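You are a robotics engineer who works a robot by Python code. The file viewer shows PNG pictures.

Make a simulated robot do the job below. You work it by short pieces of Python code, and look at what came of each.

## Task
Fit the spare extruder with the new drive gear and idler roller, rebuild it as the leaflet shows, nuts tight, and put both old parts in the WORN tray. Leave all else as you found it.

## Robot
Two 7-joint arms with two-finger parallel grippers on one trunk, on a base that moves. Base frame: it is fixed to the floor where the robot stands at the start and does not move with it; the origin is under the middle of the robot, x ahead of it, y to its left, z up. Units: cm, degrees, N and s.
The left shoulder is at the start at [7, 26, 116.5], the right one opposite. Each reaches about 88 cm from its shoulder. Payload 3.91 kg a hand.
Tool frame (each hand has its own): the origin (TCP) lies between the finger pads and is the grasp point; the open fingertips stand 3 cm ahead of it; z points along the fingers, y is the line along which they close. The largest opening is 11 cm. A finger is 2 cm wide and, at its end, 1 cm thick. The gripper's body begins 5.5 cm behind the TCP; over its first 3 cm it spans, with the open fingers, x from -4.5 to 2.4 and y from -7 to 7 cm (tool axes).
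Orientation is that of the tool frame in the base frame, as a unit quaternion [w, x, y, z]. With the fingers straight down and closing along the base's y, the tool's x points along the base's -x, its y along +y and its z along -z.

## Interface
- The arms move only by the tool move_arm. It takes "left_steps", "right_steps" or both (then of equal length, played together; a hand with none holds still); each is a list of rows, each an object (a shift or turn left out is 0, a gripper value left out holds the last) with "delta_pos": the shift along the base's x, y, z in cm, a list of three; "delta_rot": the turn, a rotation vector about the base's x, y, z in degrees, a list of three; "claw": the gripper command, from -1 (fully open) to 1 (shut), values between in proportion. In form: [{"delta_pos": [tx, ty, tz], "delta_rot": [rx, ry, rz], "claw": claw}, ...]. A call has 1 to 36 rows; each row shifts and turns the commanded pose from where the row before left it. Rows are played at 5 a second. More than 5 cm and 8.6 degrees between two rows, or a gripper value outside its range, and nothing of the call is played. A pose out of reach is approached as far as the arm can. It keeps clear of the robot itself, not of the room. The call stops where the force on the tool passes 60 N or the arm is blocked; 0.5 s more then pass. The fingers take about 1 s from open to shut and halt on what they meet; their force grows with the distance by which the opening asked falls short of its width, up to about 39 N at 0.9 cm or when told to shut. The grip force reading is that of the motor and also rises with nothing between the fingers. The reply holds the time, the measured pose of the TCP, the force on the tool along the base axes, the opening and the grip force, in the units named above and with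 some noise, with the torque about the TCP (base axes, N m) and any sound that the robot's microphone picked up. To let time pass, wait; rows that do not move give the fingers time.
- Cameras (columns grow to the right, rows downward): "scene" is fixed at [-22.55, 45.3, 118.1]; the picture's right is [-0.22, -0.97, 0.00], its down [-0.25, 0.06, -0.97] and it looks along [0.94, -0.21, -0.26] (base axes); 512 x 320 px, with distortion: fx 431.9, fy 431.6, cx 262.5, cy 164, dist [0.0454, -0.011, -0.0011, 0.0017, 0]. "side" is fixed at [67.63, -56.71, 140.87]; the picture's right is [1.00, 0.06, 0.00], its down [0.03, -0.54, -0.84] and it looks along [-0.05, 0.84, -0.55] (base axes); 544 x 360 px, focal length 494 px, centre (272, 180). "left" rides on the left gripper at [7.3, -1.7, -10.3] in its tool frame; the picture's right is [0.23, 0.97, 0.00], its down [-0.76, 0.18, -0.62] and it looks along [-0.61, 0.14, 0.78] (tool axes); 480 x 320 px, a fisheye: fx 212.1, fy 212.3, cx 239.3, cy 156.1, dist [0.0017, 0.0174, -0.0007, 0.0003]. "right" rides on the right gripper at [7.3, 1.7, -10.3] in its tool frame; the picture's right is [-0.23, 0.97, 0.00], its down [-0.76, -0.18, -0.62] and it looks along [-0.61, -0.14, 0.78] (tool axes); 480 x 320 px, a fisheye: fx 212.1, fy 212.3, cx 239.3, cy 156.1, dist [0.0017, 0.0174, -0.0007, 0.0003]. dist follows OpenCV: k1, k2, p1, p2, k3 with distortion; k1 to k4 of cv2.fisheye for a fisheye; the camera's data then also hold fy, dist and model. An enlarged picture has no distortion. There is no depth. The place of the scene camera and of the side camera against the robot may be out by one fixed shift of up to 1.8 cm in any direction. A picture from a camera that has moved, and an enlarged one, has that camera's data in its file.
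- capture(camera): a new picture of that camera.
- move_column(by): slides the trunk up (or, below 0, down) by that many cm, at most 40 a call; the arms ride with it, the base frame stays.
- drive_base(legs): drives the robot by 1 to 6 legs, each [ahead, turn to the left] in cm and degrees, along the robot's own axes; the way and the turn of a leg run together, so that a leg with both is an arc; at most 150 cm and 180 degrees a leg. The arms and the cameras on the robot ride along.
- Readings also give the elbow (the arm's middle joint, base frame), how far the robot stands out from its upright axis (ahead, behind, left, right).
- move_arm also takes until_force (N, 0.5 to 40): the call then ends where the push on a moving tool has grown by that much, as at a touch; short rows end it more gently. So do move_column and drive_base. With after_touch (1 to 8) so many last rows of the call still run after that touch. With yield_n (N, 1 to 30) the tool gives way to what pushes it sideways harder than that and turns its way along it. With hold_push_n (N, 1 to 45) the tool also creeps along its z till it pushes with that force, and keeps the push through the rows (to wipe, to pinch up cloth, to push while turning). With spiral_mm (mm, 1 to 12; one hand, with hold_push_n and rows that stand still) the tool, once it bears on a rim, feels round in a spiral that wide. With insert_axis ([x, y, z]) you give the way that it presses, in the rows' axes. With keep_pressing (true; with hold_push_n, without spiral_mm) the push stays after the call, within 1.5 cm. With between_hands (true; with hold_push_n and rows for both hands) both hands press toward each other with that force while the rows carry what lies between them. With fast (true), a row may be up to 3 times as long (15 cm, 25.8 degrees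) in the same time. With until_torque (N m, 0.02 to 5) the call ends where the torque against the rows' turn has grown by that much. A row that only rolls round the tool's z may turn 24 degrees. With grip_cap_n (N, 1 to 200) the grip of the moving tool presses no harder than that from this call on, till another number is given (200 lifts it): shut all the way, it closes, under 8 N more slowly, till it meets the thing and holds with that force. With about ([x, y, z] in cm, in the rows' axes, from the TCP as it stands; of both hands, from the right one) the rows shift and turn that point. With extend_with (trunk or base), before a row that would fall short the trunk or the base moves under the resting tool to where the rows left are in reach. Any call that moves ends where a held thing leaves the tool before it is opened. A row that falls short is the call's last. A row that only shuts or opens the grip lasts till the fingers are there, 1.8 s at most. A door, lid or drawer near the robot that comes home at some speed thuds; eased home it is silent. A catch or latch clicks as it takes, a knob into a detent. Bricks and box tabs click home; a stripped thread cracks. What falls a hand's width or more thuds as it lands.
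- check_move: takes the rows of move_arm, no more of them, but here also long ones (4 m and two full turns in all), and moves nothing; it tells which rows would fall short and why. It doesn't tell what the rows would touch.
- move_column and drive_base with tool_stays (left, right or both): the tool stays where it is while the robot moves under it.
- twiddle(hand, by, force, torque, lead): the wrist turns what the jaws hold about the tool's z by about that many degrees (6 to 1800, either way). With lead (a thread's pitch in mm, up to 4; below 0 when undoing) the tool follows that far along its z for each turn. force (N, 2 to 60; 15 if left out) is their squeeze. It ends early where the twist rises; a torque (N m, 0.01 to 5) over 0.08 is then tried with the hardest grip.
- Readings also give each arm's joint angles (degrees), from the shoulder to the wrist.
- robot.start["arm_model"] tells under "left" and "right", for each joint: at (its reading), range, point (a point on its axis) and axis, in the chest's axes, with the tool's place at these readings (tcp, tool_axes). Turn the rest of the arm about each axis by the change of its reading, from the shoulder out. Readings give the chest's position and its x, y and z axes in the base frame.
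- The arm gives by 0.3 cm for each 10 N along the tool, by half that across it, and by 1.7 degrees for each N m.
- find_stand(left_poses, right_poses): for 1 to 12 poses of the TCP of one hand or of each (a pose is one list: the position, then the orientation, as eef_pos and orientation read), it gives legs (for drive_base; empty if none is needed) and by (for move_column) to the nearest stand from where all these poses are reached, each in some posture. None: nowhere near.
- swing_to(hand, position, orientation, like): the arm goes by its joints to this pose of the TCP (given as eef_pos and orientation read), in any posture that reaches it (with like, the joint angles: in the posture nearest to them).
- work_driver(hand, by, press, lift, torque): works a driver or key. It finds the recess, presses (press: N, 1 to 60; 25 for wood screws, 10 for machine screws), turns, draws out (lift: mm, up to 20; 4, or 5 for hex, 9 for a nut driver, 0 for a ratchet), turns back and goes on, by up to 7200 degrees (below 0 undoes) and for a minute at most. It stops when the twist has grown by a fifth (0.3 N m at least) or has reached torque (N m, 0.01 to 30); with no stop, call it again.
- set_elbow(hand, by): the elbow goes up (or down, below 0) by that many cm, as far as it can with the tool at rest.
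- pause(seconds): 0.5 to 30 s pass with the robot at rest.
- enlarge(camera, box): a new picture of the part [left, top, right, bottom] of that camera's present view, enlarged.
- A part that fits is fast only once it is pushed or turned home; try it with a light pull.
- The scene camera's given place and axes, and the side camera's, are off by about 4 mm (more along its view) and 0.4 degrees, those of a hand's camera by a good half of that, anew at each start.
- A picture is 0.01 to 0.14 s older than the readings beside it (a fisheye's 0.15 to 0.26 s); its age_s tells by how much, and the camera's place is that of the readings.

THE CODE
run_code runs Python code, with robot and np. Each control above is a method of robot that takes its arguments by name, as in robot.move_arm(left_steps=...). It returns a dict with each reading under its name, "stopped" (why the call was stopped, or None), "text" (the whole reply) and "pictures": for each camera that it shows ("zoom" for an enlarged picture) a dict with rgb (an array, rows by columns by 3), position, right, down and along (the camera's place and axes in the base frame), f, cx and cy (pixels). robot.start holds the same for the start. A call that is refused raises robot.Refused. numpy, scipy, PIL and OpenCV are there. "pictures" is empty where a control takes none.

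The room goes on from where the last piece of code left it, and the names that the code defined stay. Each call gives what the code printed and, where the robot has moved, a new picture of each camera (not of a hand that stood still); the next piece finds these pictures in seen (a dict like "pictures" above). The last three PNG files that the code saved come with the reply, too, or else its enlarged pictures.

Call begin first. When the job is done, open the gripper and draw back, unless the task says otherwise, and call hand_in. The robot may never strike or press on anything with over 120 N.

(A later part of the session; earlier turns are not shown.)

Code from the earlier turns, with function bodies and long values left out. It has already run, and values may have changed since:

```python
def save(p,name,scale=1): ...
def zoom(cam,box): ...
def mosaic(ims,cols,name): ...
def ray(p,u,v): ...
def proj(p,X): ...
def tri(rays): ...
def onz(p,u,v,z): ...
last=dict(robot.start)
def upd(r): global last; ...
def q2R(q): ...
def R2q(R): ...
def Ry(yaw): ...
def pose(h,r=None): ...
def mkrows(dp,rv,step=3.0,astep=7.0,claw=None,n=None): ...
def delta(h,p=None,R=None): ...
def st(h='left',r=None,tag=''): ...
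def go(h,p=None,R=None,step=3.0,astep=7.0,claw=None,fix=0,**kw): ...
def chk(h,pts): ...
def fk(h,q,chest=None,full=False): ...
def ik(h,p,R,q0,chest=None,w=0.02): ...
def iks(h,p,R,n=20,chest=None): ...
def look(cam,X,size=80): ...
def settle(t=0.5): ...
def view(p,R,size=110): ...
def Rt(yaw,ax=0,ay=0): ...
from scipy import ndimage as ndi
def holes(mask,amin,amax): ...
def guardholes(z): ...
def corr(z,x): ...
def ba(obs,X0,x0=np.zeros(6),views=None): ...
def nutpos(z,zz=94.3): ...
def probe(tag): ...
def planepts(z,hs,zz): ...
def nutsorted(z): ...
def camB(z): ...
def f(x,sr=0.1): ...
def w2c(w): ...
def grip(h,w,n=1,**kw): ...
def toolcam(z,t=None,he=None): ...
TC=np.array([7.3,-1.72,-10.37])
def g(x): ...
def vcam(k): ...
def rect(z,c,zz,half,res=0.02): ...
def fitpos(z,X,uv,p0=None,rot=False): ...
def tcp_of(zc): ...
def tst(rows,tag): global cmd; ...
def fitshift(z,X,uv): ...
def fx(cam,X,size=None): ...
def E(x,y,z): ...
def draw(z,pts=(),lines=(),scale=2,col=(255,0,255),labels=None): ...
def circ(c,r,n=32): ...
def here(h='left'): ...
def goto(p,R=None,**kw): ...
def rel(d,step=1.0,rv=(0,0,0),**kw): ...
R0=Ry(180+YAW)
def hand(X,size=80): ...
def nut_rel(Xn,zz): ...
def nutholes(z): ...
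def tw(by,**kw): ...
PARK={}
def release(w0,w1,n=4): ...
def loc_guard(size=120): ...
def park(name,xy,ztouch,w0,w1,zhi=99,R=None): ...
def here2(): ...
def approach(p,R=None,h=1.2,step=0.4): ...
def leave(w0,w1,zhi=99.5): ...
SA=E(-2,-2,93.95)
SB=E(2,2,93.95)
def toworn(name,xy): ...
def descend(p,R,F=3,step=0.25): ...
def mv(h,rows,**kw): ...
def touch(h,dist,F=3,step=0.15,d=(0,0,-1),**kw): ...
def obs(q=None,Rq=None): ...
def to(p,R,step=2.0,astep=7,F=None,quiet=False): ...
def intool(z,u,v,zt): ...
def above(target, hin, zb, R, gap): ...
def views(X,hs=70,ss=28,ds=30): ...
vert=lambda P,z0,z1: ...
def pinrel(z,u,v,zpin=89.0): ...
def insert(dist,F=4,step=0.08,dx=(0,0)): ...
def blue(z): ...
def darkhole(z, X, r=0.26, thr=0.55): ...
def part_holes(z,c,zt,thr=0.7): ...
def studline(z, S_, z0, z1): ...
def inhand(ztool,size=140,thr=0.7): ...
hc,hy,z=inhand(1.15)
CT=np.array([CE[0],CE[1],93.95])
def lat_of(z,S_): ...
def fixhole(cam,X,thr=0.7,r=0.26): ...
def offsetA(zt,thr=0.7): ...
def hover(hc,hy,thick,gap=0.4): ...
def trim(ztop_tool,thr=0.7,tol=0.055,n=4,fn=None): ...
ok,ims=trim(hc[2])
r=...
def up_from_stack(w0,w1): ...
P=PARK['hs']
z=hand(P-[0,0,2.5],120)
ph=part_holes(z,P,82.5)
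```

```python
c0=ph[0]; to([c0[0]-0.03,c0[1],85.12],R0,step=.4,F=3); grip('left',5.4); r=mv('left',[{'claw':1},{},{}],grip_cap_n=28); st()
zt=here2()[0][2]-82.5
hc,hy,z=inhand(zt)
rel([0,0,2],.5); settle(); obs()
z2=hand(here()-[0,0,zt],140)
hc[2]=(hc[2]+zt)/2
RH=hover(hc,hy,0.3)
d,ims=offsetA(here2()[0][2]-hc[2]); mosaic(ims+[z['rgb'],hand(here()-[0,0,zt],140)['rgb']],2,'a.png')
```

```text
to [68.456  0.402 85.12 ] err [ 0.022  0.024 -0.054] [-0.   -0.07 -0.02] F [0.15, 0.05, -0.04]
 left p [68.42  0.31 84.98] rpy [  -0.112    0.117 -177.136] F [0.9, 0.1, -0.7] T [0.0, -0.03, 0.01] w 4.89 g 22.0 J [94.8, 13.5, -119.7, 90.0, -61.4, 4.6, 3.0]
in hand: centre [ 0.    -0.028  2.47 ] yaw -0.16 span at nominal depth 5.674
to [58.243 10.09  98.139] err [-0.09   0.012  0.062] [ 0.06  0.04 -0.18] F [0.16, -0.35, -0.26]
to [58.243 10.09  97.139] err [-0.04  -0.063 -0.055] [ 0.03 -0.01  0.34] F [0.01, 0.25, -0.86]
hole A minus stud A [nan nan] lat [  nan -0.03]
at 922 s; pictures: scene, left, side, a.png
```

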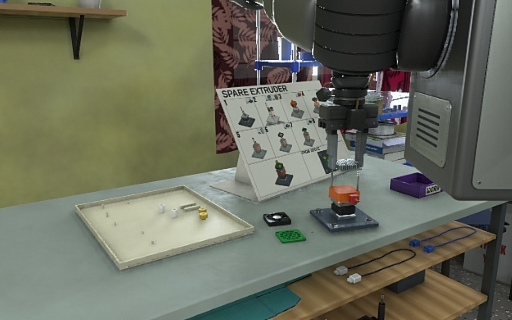

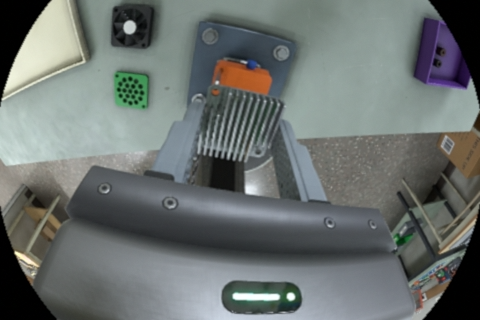

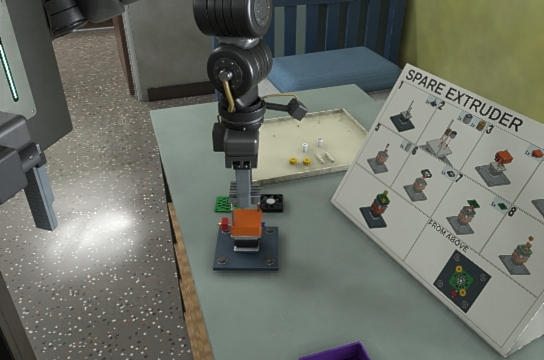

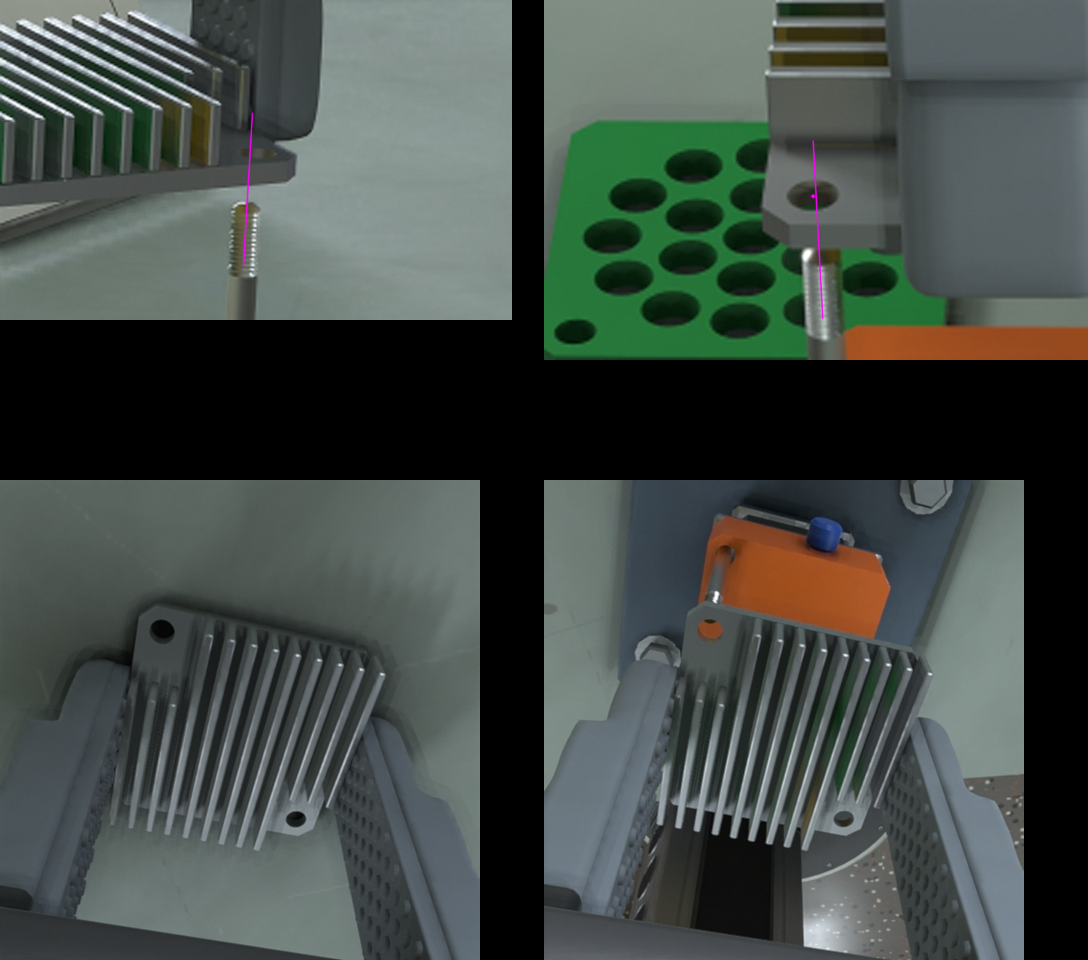

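```python
mv('left',[{'delta_pos':[0.02,0.09,-0.05]},{}]); settle()
d,ims=offsetA(here2()[0][2]-hc[2])
r=insert(1.1,4,0.05)
mosaic(ims+[fx('scene',CT,60)['rgb'],fx('side',CT,60)['rgb']],2,'a.png')
```

```text
hole A minus stud A [nan nan] lat [  nan 0.026]
at [58.384 10.016 95.974] F [-0.31, 0.14, -0.52] T [-0.01, 0.02, 0.03] w 4.89
at 928 s; pictures: scene, left, side, a.png
```

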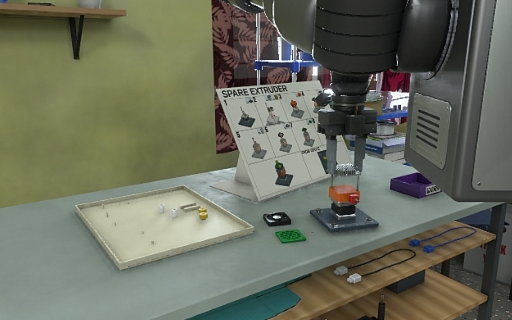

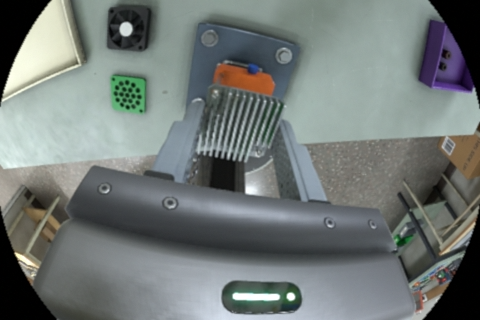

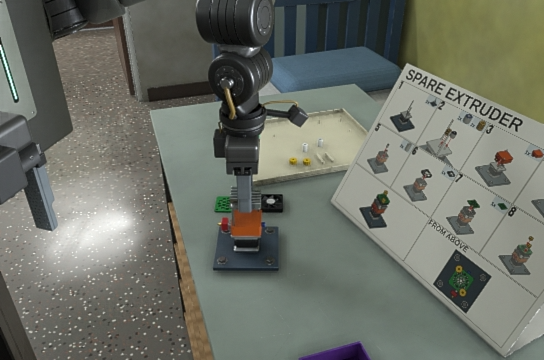

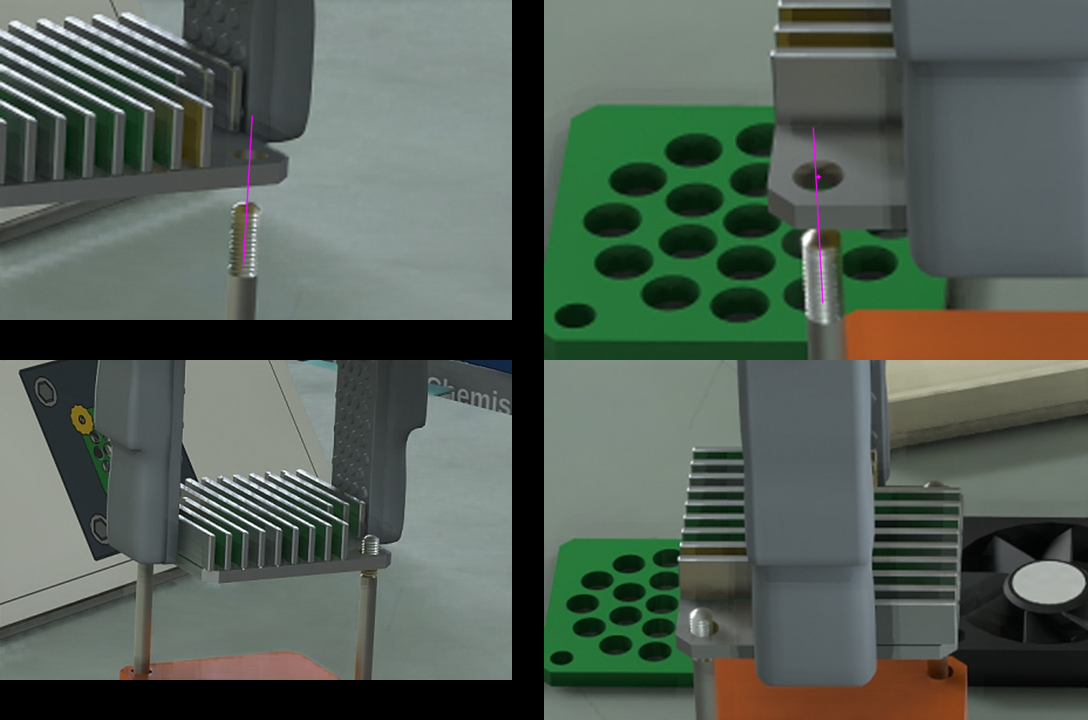

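```python
r=insert(2.8,6,0.15,dx=(-0.03,0.02))
if not r['stopped']: r=insert(1.3,5,0.06)
q=here2()[0]
if r['stopped'] and q[2]<92.65:
    up_from_stack(4.9,6.2); a=fx('scene',E(0,0,90),60); zs1=hand(E(0,0,90),110)
    grip('left',2.6); P=PARK['spA']; to([65,30,98],R0,step=3,quiet=True); to([P[0],P[1],93],R0,step=3,quiet=True); to(P+[0,0,1.8],R0); z=hand([P[0],P[1],84.4],60)
    mosaic([a['rgb'],zs1['rgb'],draw(z,lines=[circ([P[0],P[1],84.42],.6)],scale=1)],2,'a.png')
```

```text
at [58.326 10.08  93.148] F [-0.27, 0.12, -0.29] T [0.01, 0.0, 0.0] w 4.89
STOPPED: stopped in row 18 (left hand): the force on the tool changed by as much as was asked; the 
at [58.195 10.206 92.394] F [-0.11, 0.1, 0.57] T [-0.04, 0.01, 0.0] w 4.89
to [67.98 45.55 88.34] err [ 0.154  0.053 -0.15 ] [-0.12  0.13 -0.05] F [0.3, -0.05, -0.19]
at 952 s; pictures: scene, left, side, a.png
```

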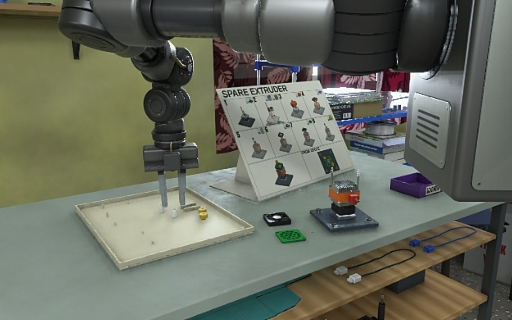

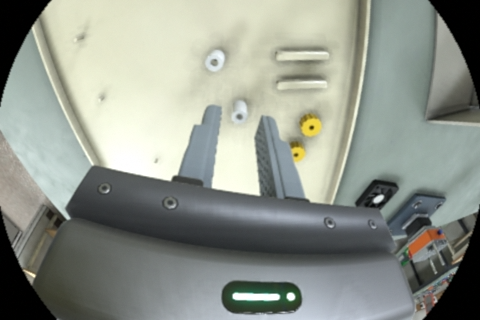

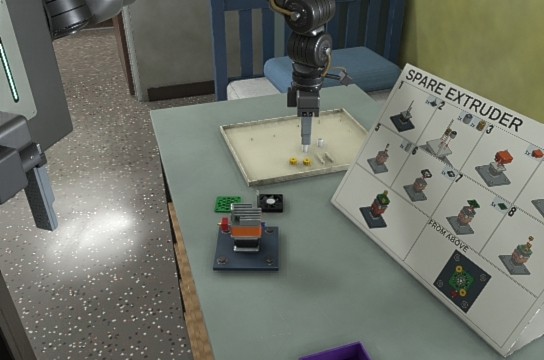

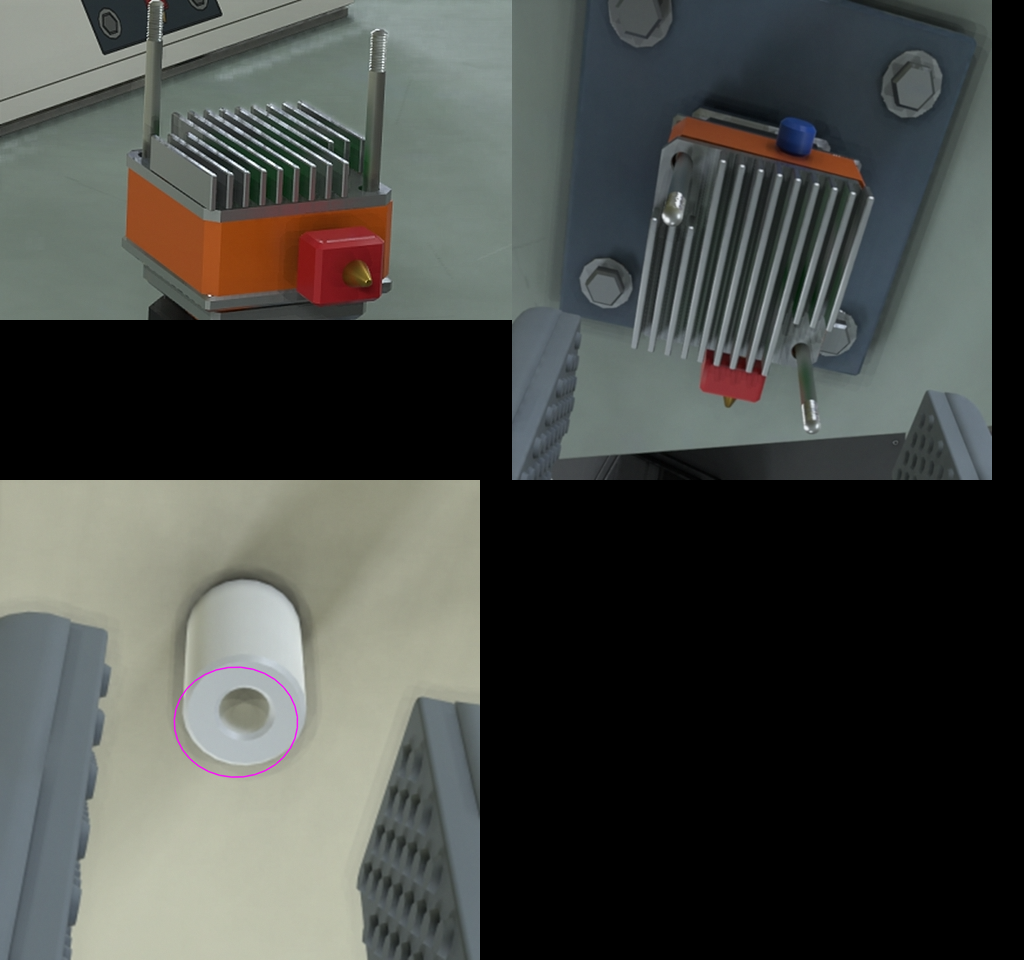

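```python
c0=onz(z,245.5,232,84.4); print(c0)
to([c0[0],c0[1],86.6],R0,step=.3,F=3); r=mv('left',[{'claw':1},{},{}],grip_cap_n=18); st(); zsp=here2()[0][2]-82.7; print(zsp)
rel([0,0,2],.5); settle(); obs(); z=hand(here()-[0,0,zsp-1.7],60); zin=z
c=toolcam(z,TC)
hs_=np.array([0,0,0.])
to([66,32,100],R0,step=3,quiet=True); to(above(SA,hs_,zsp,R0,3.0),R0,step=3,quiet=True); to(above(SA,hs_,zsp,R0,1.4),R0,step=.5); to(above(SA,hs_,zsp,R0,0.4),R0,step=.25,F=3)
def studviews(S_,lo):
    h_,a,b=views(S_+[0,0,.6],60,30,34)
    ia=draw(a,lines=[vert(S_+lat_of(a,S_)*lo[0],93,97)],scale=1); ib=draw(b,lines=[vert(S_+lat_of(b,S_)*lo[1],93,97)],scale=1)
    return [ia,ib,h_['rgb']]
mosaic(studviews(SA,(-0.03,0.035))+[draw(c,lines=[circ([0,0,zsp-1.7],.6),circ([0,0,zsp],.6)],scale=1)],2,'a.png')
```

```text
[68.111 45.485 84.4  ]
to [68.111 45.485 86.6  ] err [-0.025  0.062  0.105] [-0.1   0.05 -0.11] F [-0.27, 0.13, -0.33]
 left p [68.01 45.4  86.6 ] rpy [   0.112   -0.117 -177.25 ] F [0.2, -0.5, 0.3] T [-0.02, 0.01, 0.01] w 1.08 g 18.5 J [104.8, 71.5, -127.5, 93.5, -66.3, 3.4, -52.4]
3.9414237305644377
to [56.343  8.021 99.291] err [ 0.061 -0.086  0.066] [-0.18  0.07 -0.1 ] F [0.09, -0.31, 0.39]
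to [56.343  8.021 98.291] err [-0.022 -0.098  0.015] [-0.17 -0.02 -0.14] F [0.29, 0.07, 0.38]
at 966 s; pictures: scene, left, side, a.png
```

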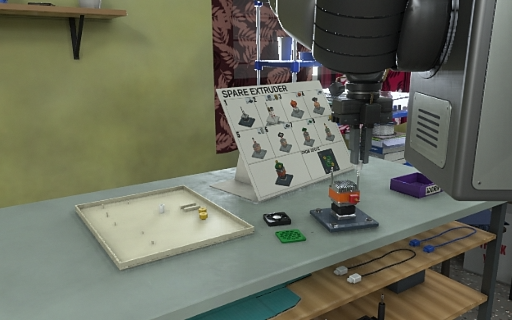

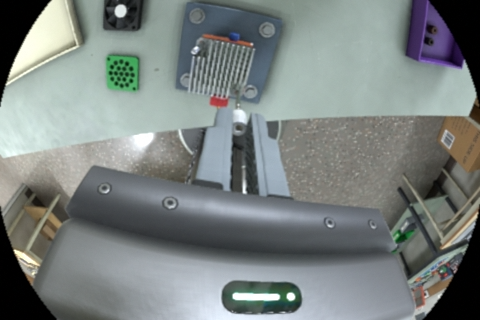

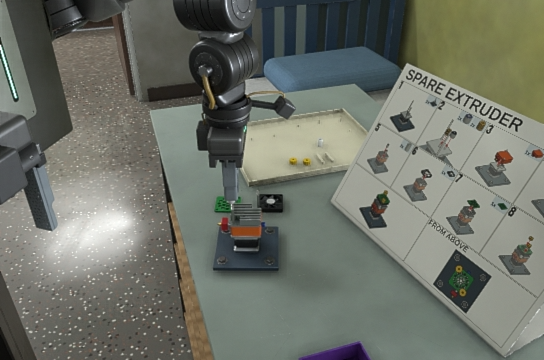

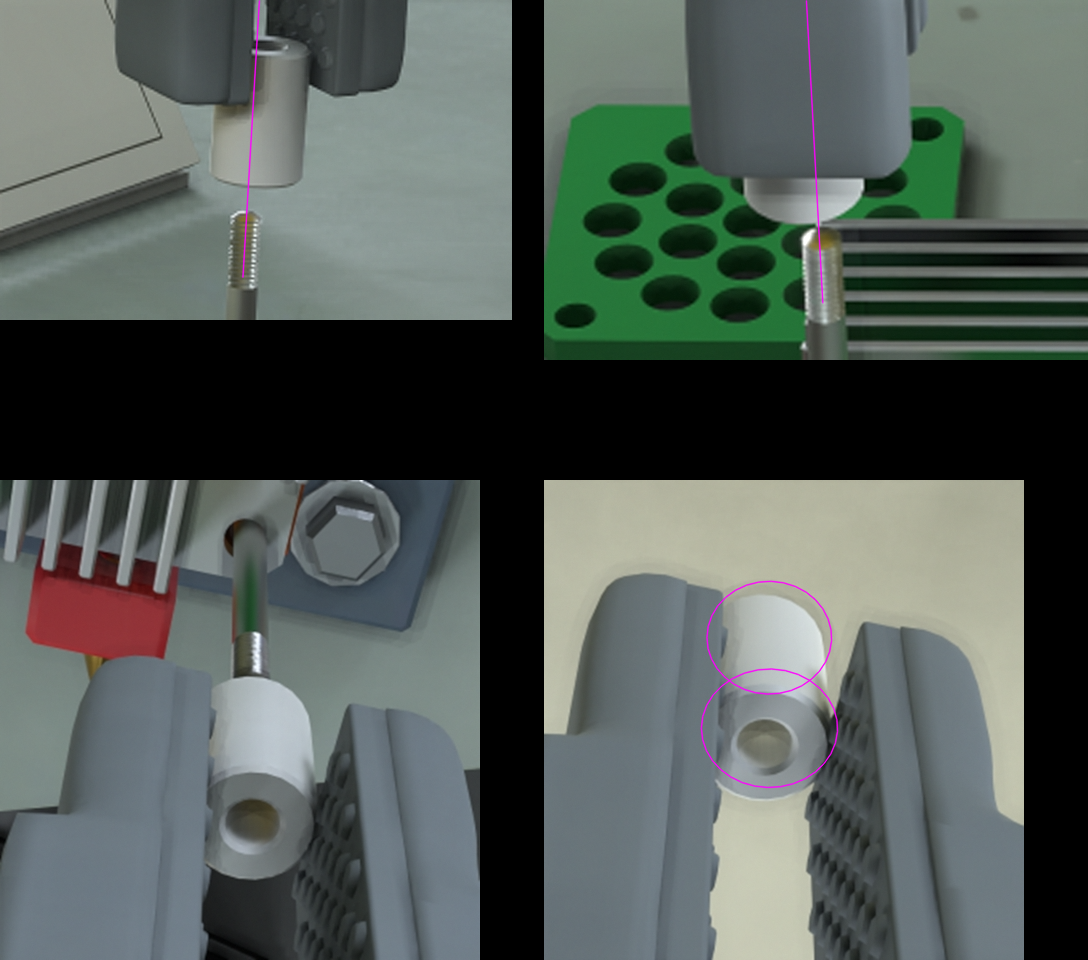

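```python
mv('left',[{'delta_pos':[0.11,0.05,-0.1]},{}]); settle()
v0=studviews(SA,(-0.03,0.035))
r=insert(1.1,4,0.05)
mosaic(v0[:2]+studviews(SA,(-0.03,0.035))[:2],2,'a.png')
```

```text
STOPPED: stopped in row 15 (left hand): the force on the tool changed by as much as was asked; the 
at [56.473  8.016 97.686] F [0.05, -0.07, -0.09] T [0.0, 0.03, 0.01] w 1.08
at 972 s; pictures: scene, left, side, a.png
```

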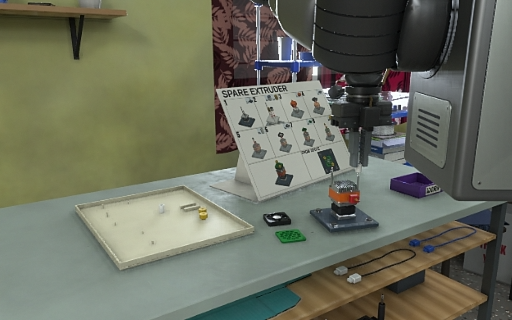

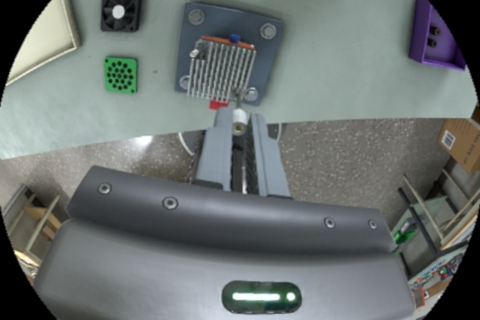

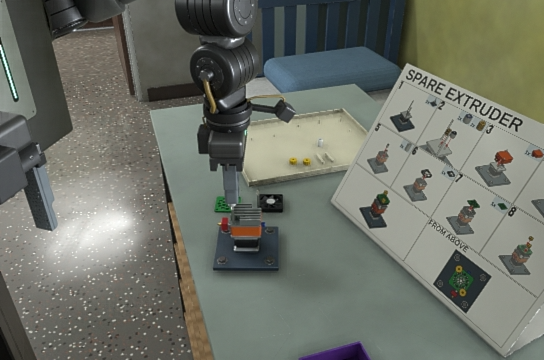

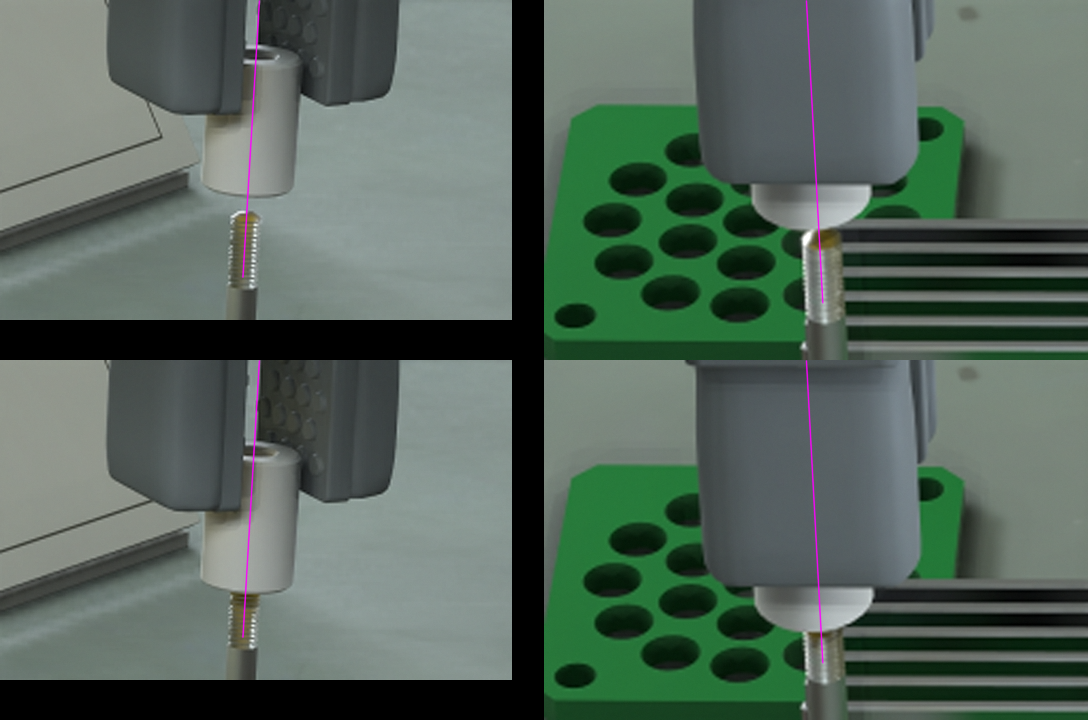

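```python
settle(); st(); q=here2()[0]; print(q)
if abs(q[2]-97.69)<0.2 and 1.0<last['left_width']<1.2:
    mv('left',[{'delta_pos':[0.05,-0.02,0]},{}])
    r=insert(1.0,5,0.05)
mosaic(studviews(SA,(-0.03,0.035)),2,'a.png')
```

```text
 left p [56.51  7.92 97.64] rpy [   0.112   -0.117 -177.25 ] F [-0.3, -0.5, 0.0] T [0.01, -0.01, 0.0] w 1.08 g 18.7 J [111.0, 26.3, -112.1, 131.5, -68.3, 6.0, 29.2]
[56.478  8.016 97.676]
at [56.516  7.93  96.719] F [-0.06, 0.05, -0.18] T [0.01, -0.03, 0.02] w 1.08
at 977 s; pictures: scene, left, side, a.png
```

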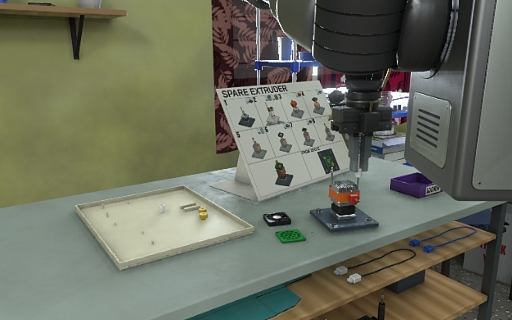

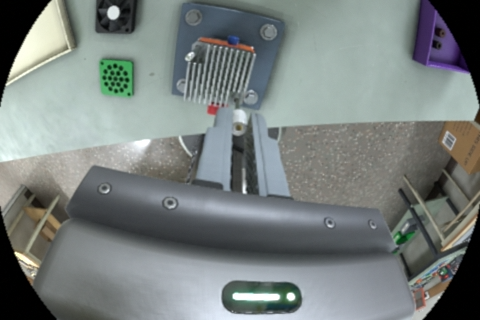

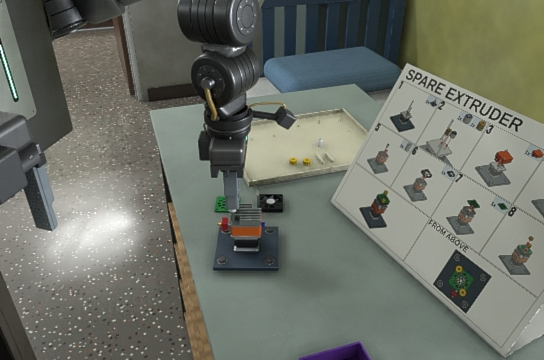

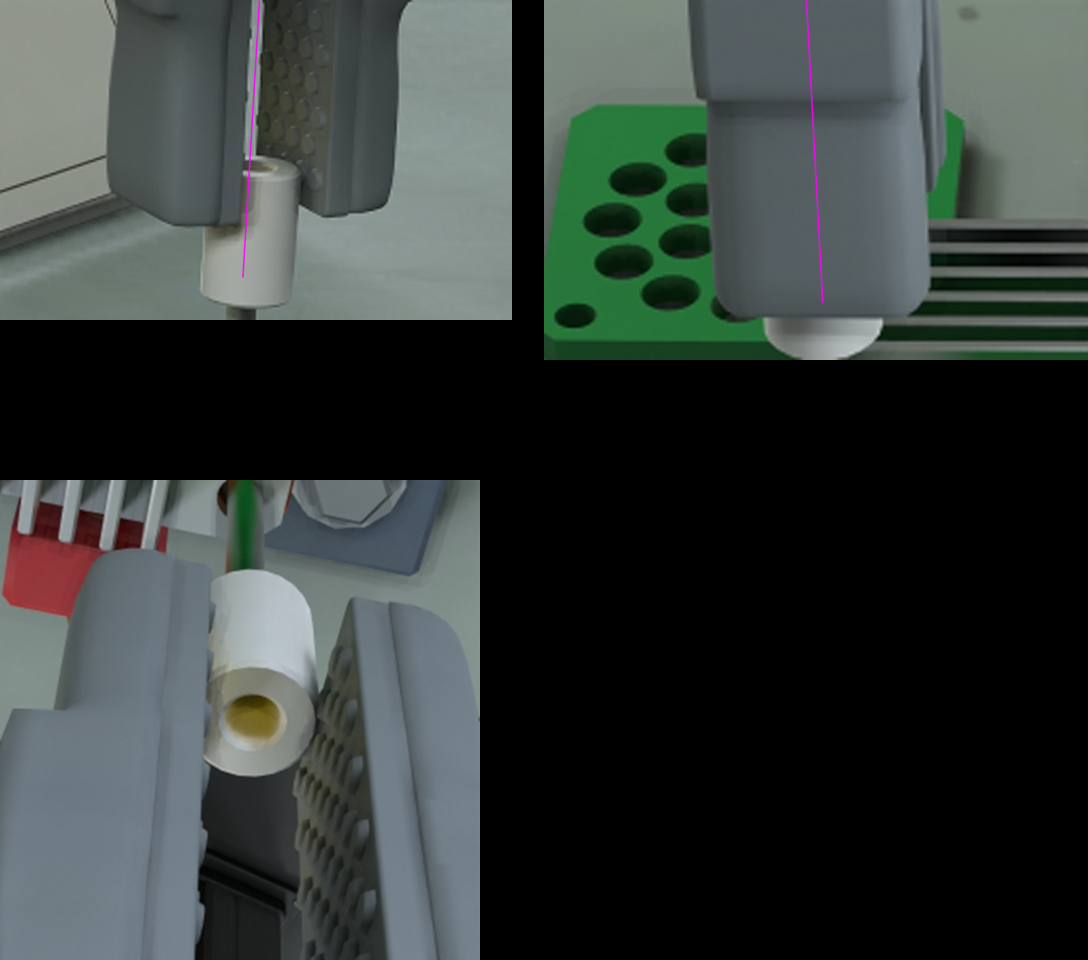

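```python
r=insert(2.2,6,0.12,dx=(0,0.05))
if not r['stopped']: r=insert(1.1,5,0.06)
q=here2()[0]
if r['stopped'] and q[2]<94.05:
    up_from_stack(1.12,2.4); a=fx('scene',E(0,0,91),60)
    grip('left',2.6); P=PARK['spB']; to([66,30,98],R0,step=3,quiet=True); to([P[0],P[1],93],R0,step=3,quiet=True); to(P+[0,0,1.8],R0); z=hand([P[0],P[1],84.4],60)
    mosaic([a['rgb'],draw(z,lines=[circ([P[0],P[1],84.4],.6)],scale=1)],2,'a.png')
else: mosaic([fx('scene',E(0,0,91),60)['rgb'],fx('side',E(0,0,91),60)['rgb']],2,'a.png')
```

```text
at [56.475  8.103 94.305] F [0.05, -0.59, -0.24] T [-0.01, -0.01, 0.03] w 1.08
STOPPED: stopped in row 15 (left hand): the force on the tool changed by as much as was asked; the 
at [56.472  8.078 93.794] F [-0.22, -1.27, 0.46] T [-0.08, 0.06, 0.03] w 1.08
to [71.52 48.25 88.42] err [-0.008  0.108  0.074] [0.06 0.   0.04] F [0.1, 0.34, -0.12]
at 999 s; pictures: scene, left, side, a.png
```

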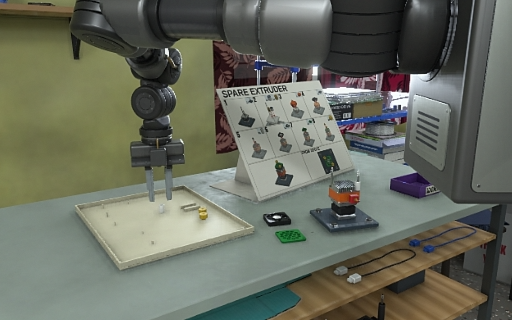

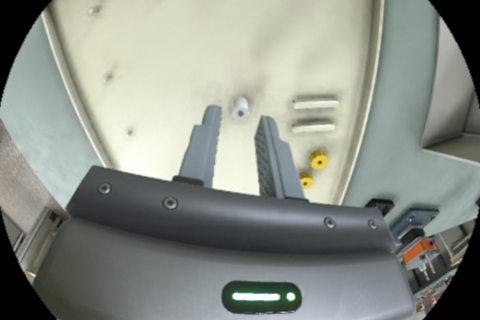

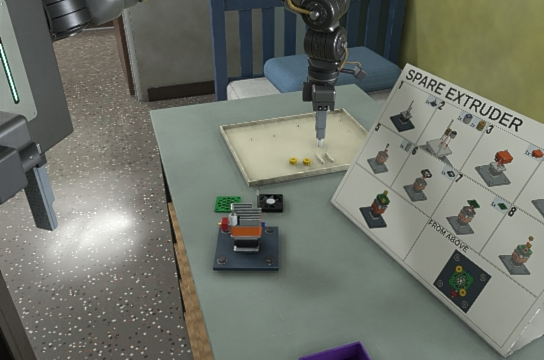

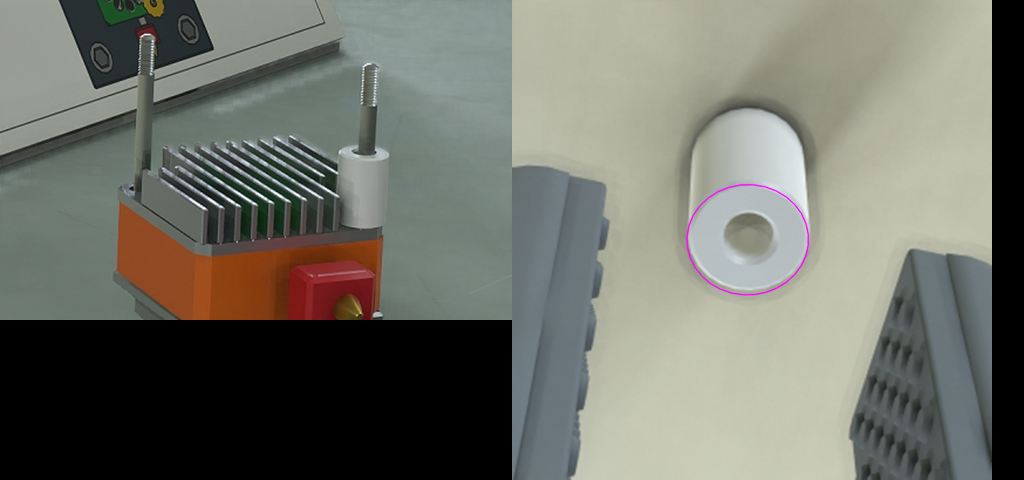

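```python
c0=onz(z,237,237,84.4); print(c0)
to([c0[0],c0[1],86.58],R0,step=.3,F=3); r=mv('left',[{'claw':1},{},{}],grip_cap_n=18); st(); zsp=here2()[0][2]-82.7; print(zsp)
rel([0,0,2],.5); settle(); obs(); z=hand(here()-[0,0,zsp-1.7],60); c=toolcam(z,TC)
to([67,32,100],R0,step=3,quiet=True); to(above(SB,hs_,zsp,R0,3.0),R0,step=3,quiet=True); to(above(SB,hs_,zsp,R0,1.4),R0,step=.5); to(above(SB,hs_,zsp,R0,0.4),R0,step=.25,F=3)
mosaic(studviews(SB,(-0.09,0.02))+[draw(c,lines=[circ([0,0,zsp-1.7],.6),circ([0,0,zsp],.6)],scale=1)],2,'a.png')
```

```text
[71.562 48.244 84.4  ]
to [71.562 48.244 86.58 ] err [-0.055  0.052  0.082] [ 0.14 -0.01 -0.05] F [-0.32, -0.12, 0.0]
 left p [71.45 48.13 86.6 ] rpy [   0.      0.   -177.25] F [-0.5, -0.7, 0.7] T [-0.01, 0.03, 0.01] w 1.07 g 18.7 J [101.4, 68.2, -124.9, 81.0, -66.6, 7.8, -60.4]
3.9057985162672963
to [60.14  12.215 99.256] err [-0.152  0.02  -0.021] [-0.29 -0.01 -0.01] F [-0.2, 0.22, 0.13]
to [60.14  12.215 98.256] err [-0.04   0.016 -0.027] [-0.29 -0.11 -0.11] F [-0.02, -0.02, -0.09]
at 1013 s; pictures: scene, left, side, a.png
```

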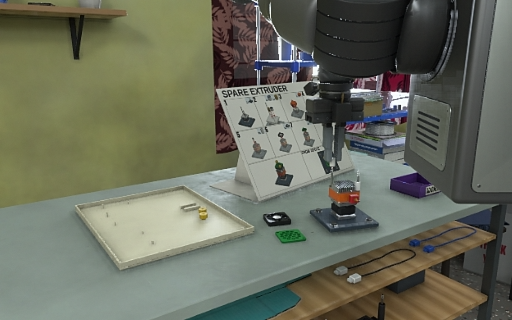

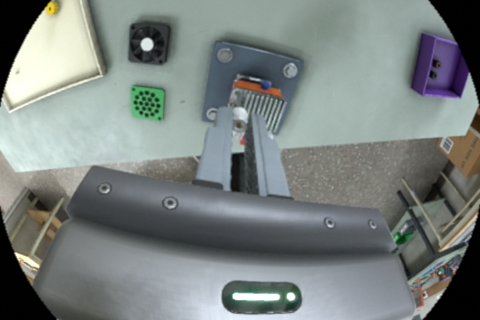

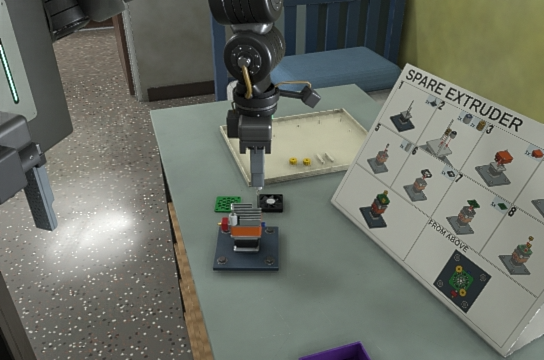

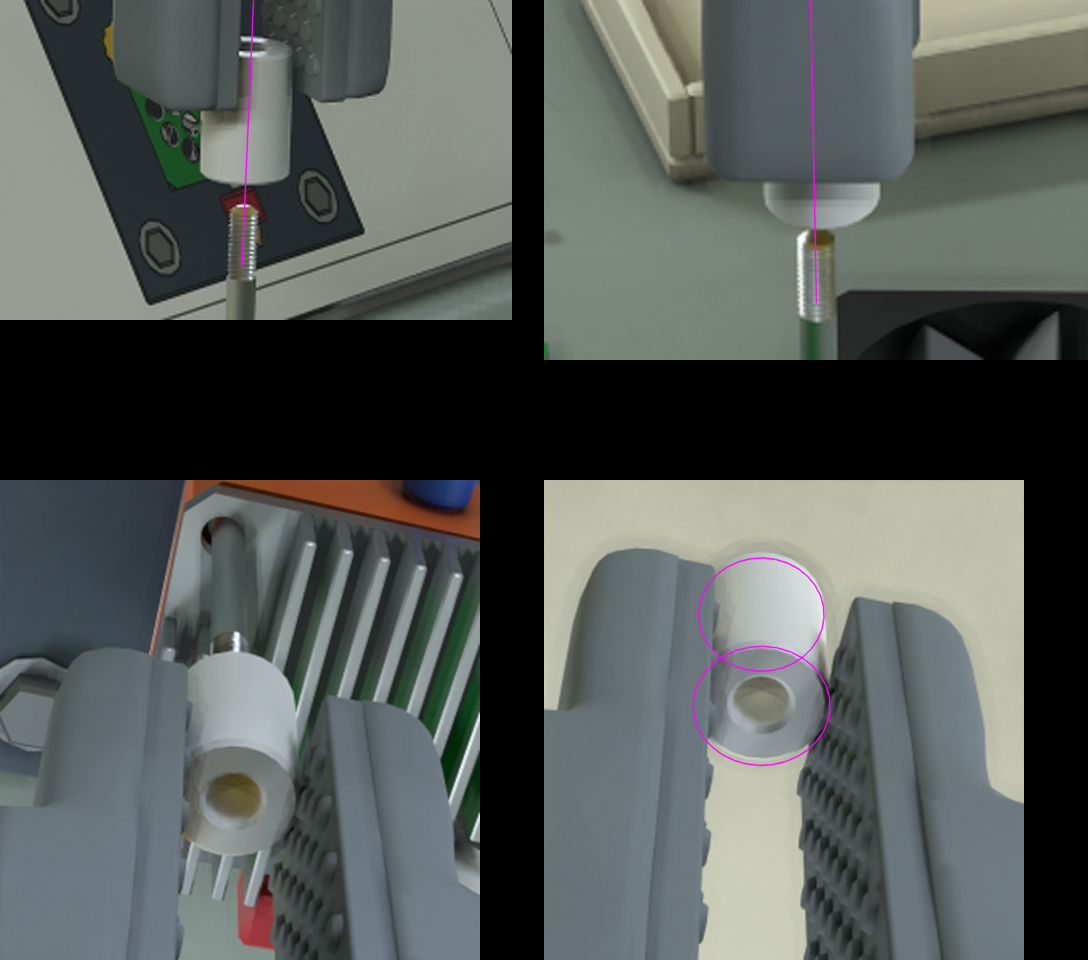

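```python
mv('left',[{'delta_pos':[-0.06,0.025,-0.1]},{}]); settle()
r=insert(1.2,4,0.05)
if not r['stopped']:
    r=insert(2.5,6,0.12)
    if not r['stopped']: r=insert(1.2,5,0.06)
q=here2()[0]
mosaic(studviews(SB,(-0.09,0.03))[:2]+[fx('scene',E(0,0,91.5),60)['rgb'],fx('side',E(0,0,91.5),70)['rgb']],2,'a.png')
```

```text
at [60.    12.242 96.863] F [0.09, 0.01, -0.5] T [0.01, -0.03, 0.04] w 1.07
at [60.088 12.209 94.41 ] F [-0.39, 0.07, -0.56] T [-0.03, 0.01, 0.01] w 1.07
STOPPED: stopped in row 15 (left hand): the force on the tool changed by as much as was asked; the 
at [60.097 12.246 93.812] F [-0.15, -0.3, 0.58] T [0.0, 0.04, 0.02] w 1.07
at 1028 s; pictures: scene, left, side, a.png
```

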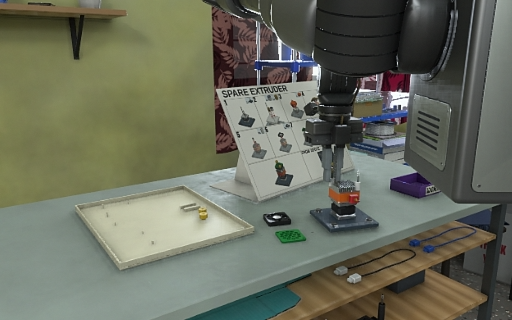

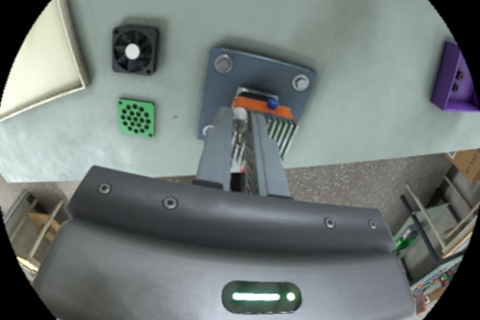

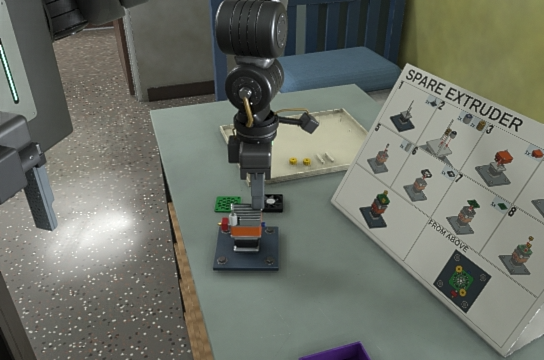

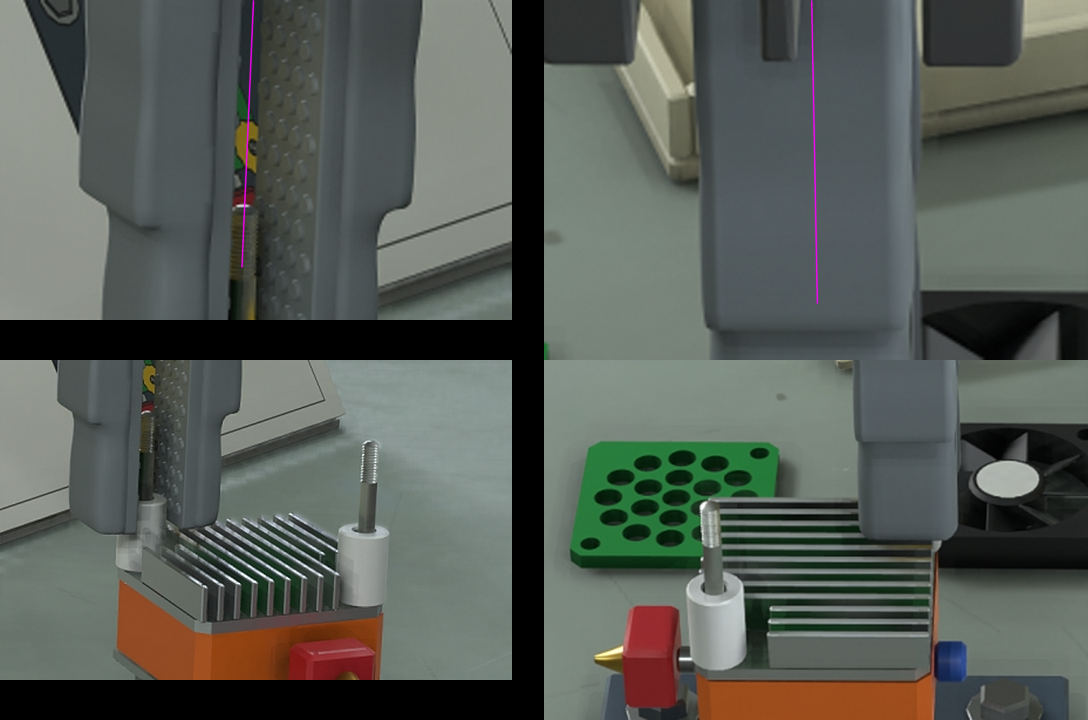

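```python
up_from_stack(1.12,2.4); a=fx('scene',E(0,0,91),60); grip('left',6.3)
P=PARK['fan']; to([P[0],P[1],99.5],R0,quiet=True); to(P+[0,0,2.4],R0); z=hand(P-[0,0,2],120)
try:
    ph=part_holes(z,P,83.2); print(ph); pts=[onz(z,h[0],h[1],83.2) for h in ph[3]]
except Exception as e: print(e); pts=[]
zb=dict(z); zb['rgb']=(255*(z['rgb']/255.)**0.6).astype(np.uint8)
mosaic([draw(zb,pts,scale=1),rect(zb,P,83.2,3.4,.014),a['rgb']],2,'a.png')
```

```text
to [61.52 24.08 87.46] err [-0.16  -0.038 -0.067] [-0.26  0.13 -0.01] F [0.07, 0.13, 0.4]
(array([61.341, 23.995, 83.2  ]), np.float64(1.8221508141167035), np.float64(5.796047728599544), [(np.float64(305.178125), np.float64(362.428125), np.float64(0.23138644817693158)), (np.float64(163.145), np.float64(147.395), np.float64(0.1511567467962554))])
at 1039 s; pictures: scene, left, side, a.png
```

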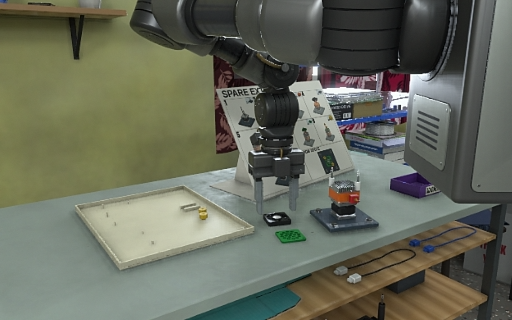

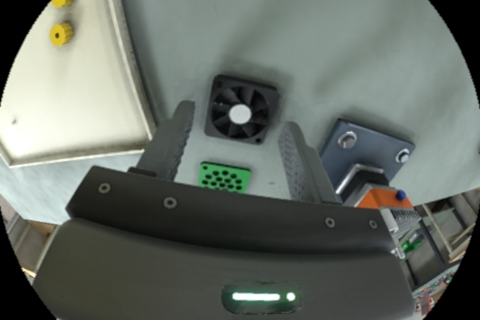

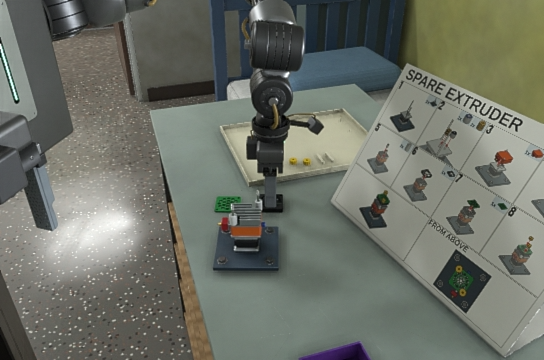

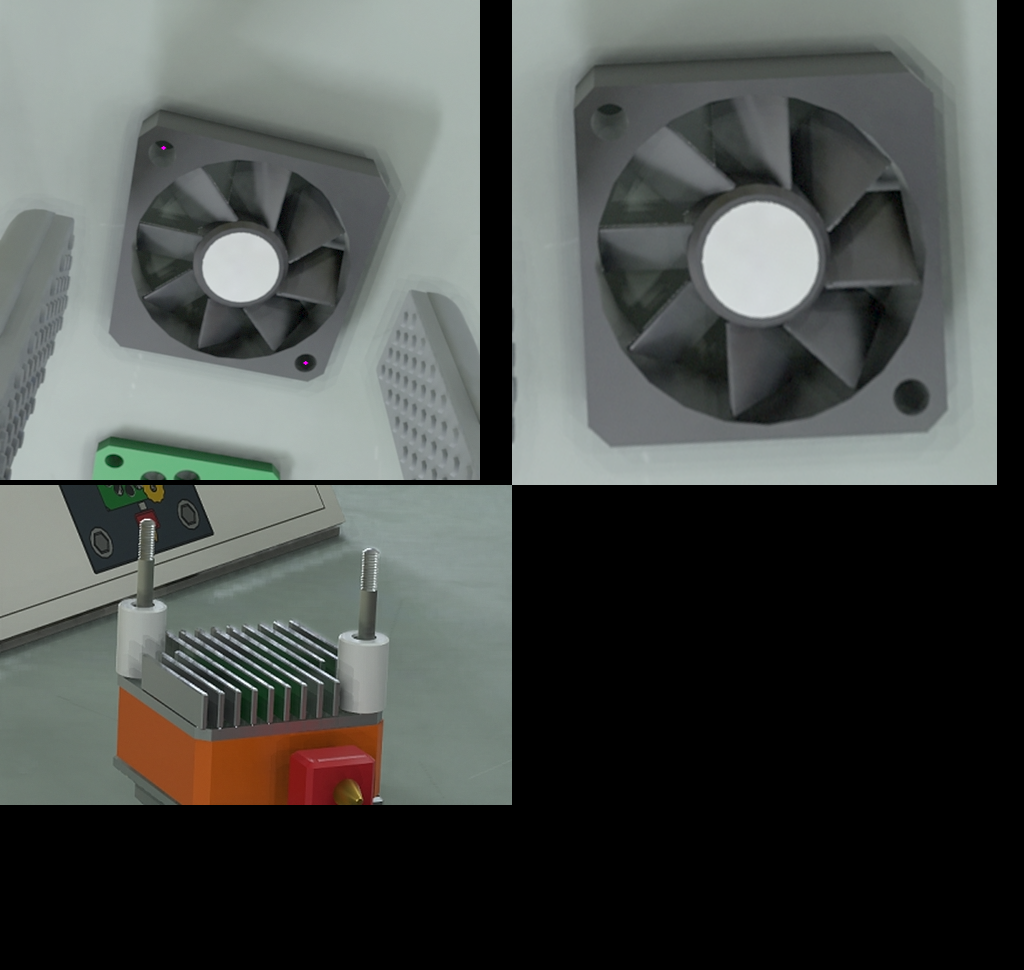

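```python
def hub(z):
    g=z['rgb'].astype(float).min(2); n=g.shape[0]; m=g>0.75*np.median(g[n//2-8:n//2+8,n//2-8:n//2+8]); lab,k=ndi.label(m); m=ndi.binary_fill_holes(lab==lab[n//2,n//2]); yy,xx=np.nonzero(m); return xx.mean(),yy.mean(),m.sum()
to([61.275,23.99,85.12],R0,step=.4,F=3); grip('left',5.4); r=mv('left',[{'claw':1},{},{}],grip_cap_n=28); st()
zt=here2()[0][2]-83.2; print(zt)
rel([0,0,2],.5); settle(); obs(); z=hand(here()-[0,0,zt],140); hb=hub(z); print(hb)
hc=intool(z,hb[0],hb[1],zt); print(hc)
if np.linalg.norm(hc[:2])<0.25:
    RH=hover(hc,0.0,1.0)
    def brighten(i): return (255*(i/255.)**0.6).astype(np.uint8)
    d,ims=offsetA(here2()[0][2]-hc[2]); mosaic([brighten(i) for i in ims]+[z['rgb']],2,'a.png')
```

```text
to [61.275 23.99  85.12 ] err [-0.08   0.012 -0.007] [ 0.36  0.07 -0.07] F [-0.18, 0.01, 0.03]
 left p [61.25 24.05 85.11] rpy [  -0.232   -0.109 -177.25 ] F [0.1, -0.6, -0.4] T [0.0, -0.01, 0.02] w 4.9 g 23.8 J [97.5, 50.7, -123.5, 121.0, -63.7, -9.6, -6.8]
1.8649432234706609
(np.float64(237.48253968253968), np.float64(244.15291005291004), np.int64(3780))
[ 0.161 -0.023  1.865]
to [58.082 10.087 98.215] err [-0.065  0.205  0.001] [-0.28  0.17  0.04] F [0.05, 0.05, -0.28]
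to [58.082 10.087 97.215] err [-0.061  0.028  0.019] [-0.2   0.24  0.03] F [-0.27, 0.15, -0.34]
hole A minus stud A [-0.095  0.041] lat [ 0.004 -0.087]
at 1054 s; pictures: scene, left, side, a.png
```

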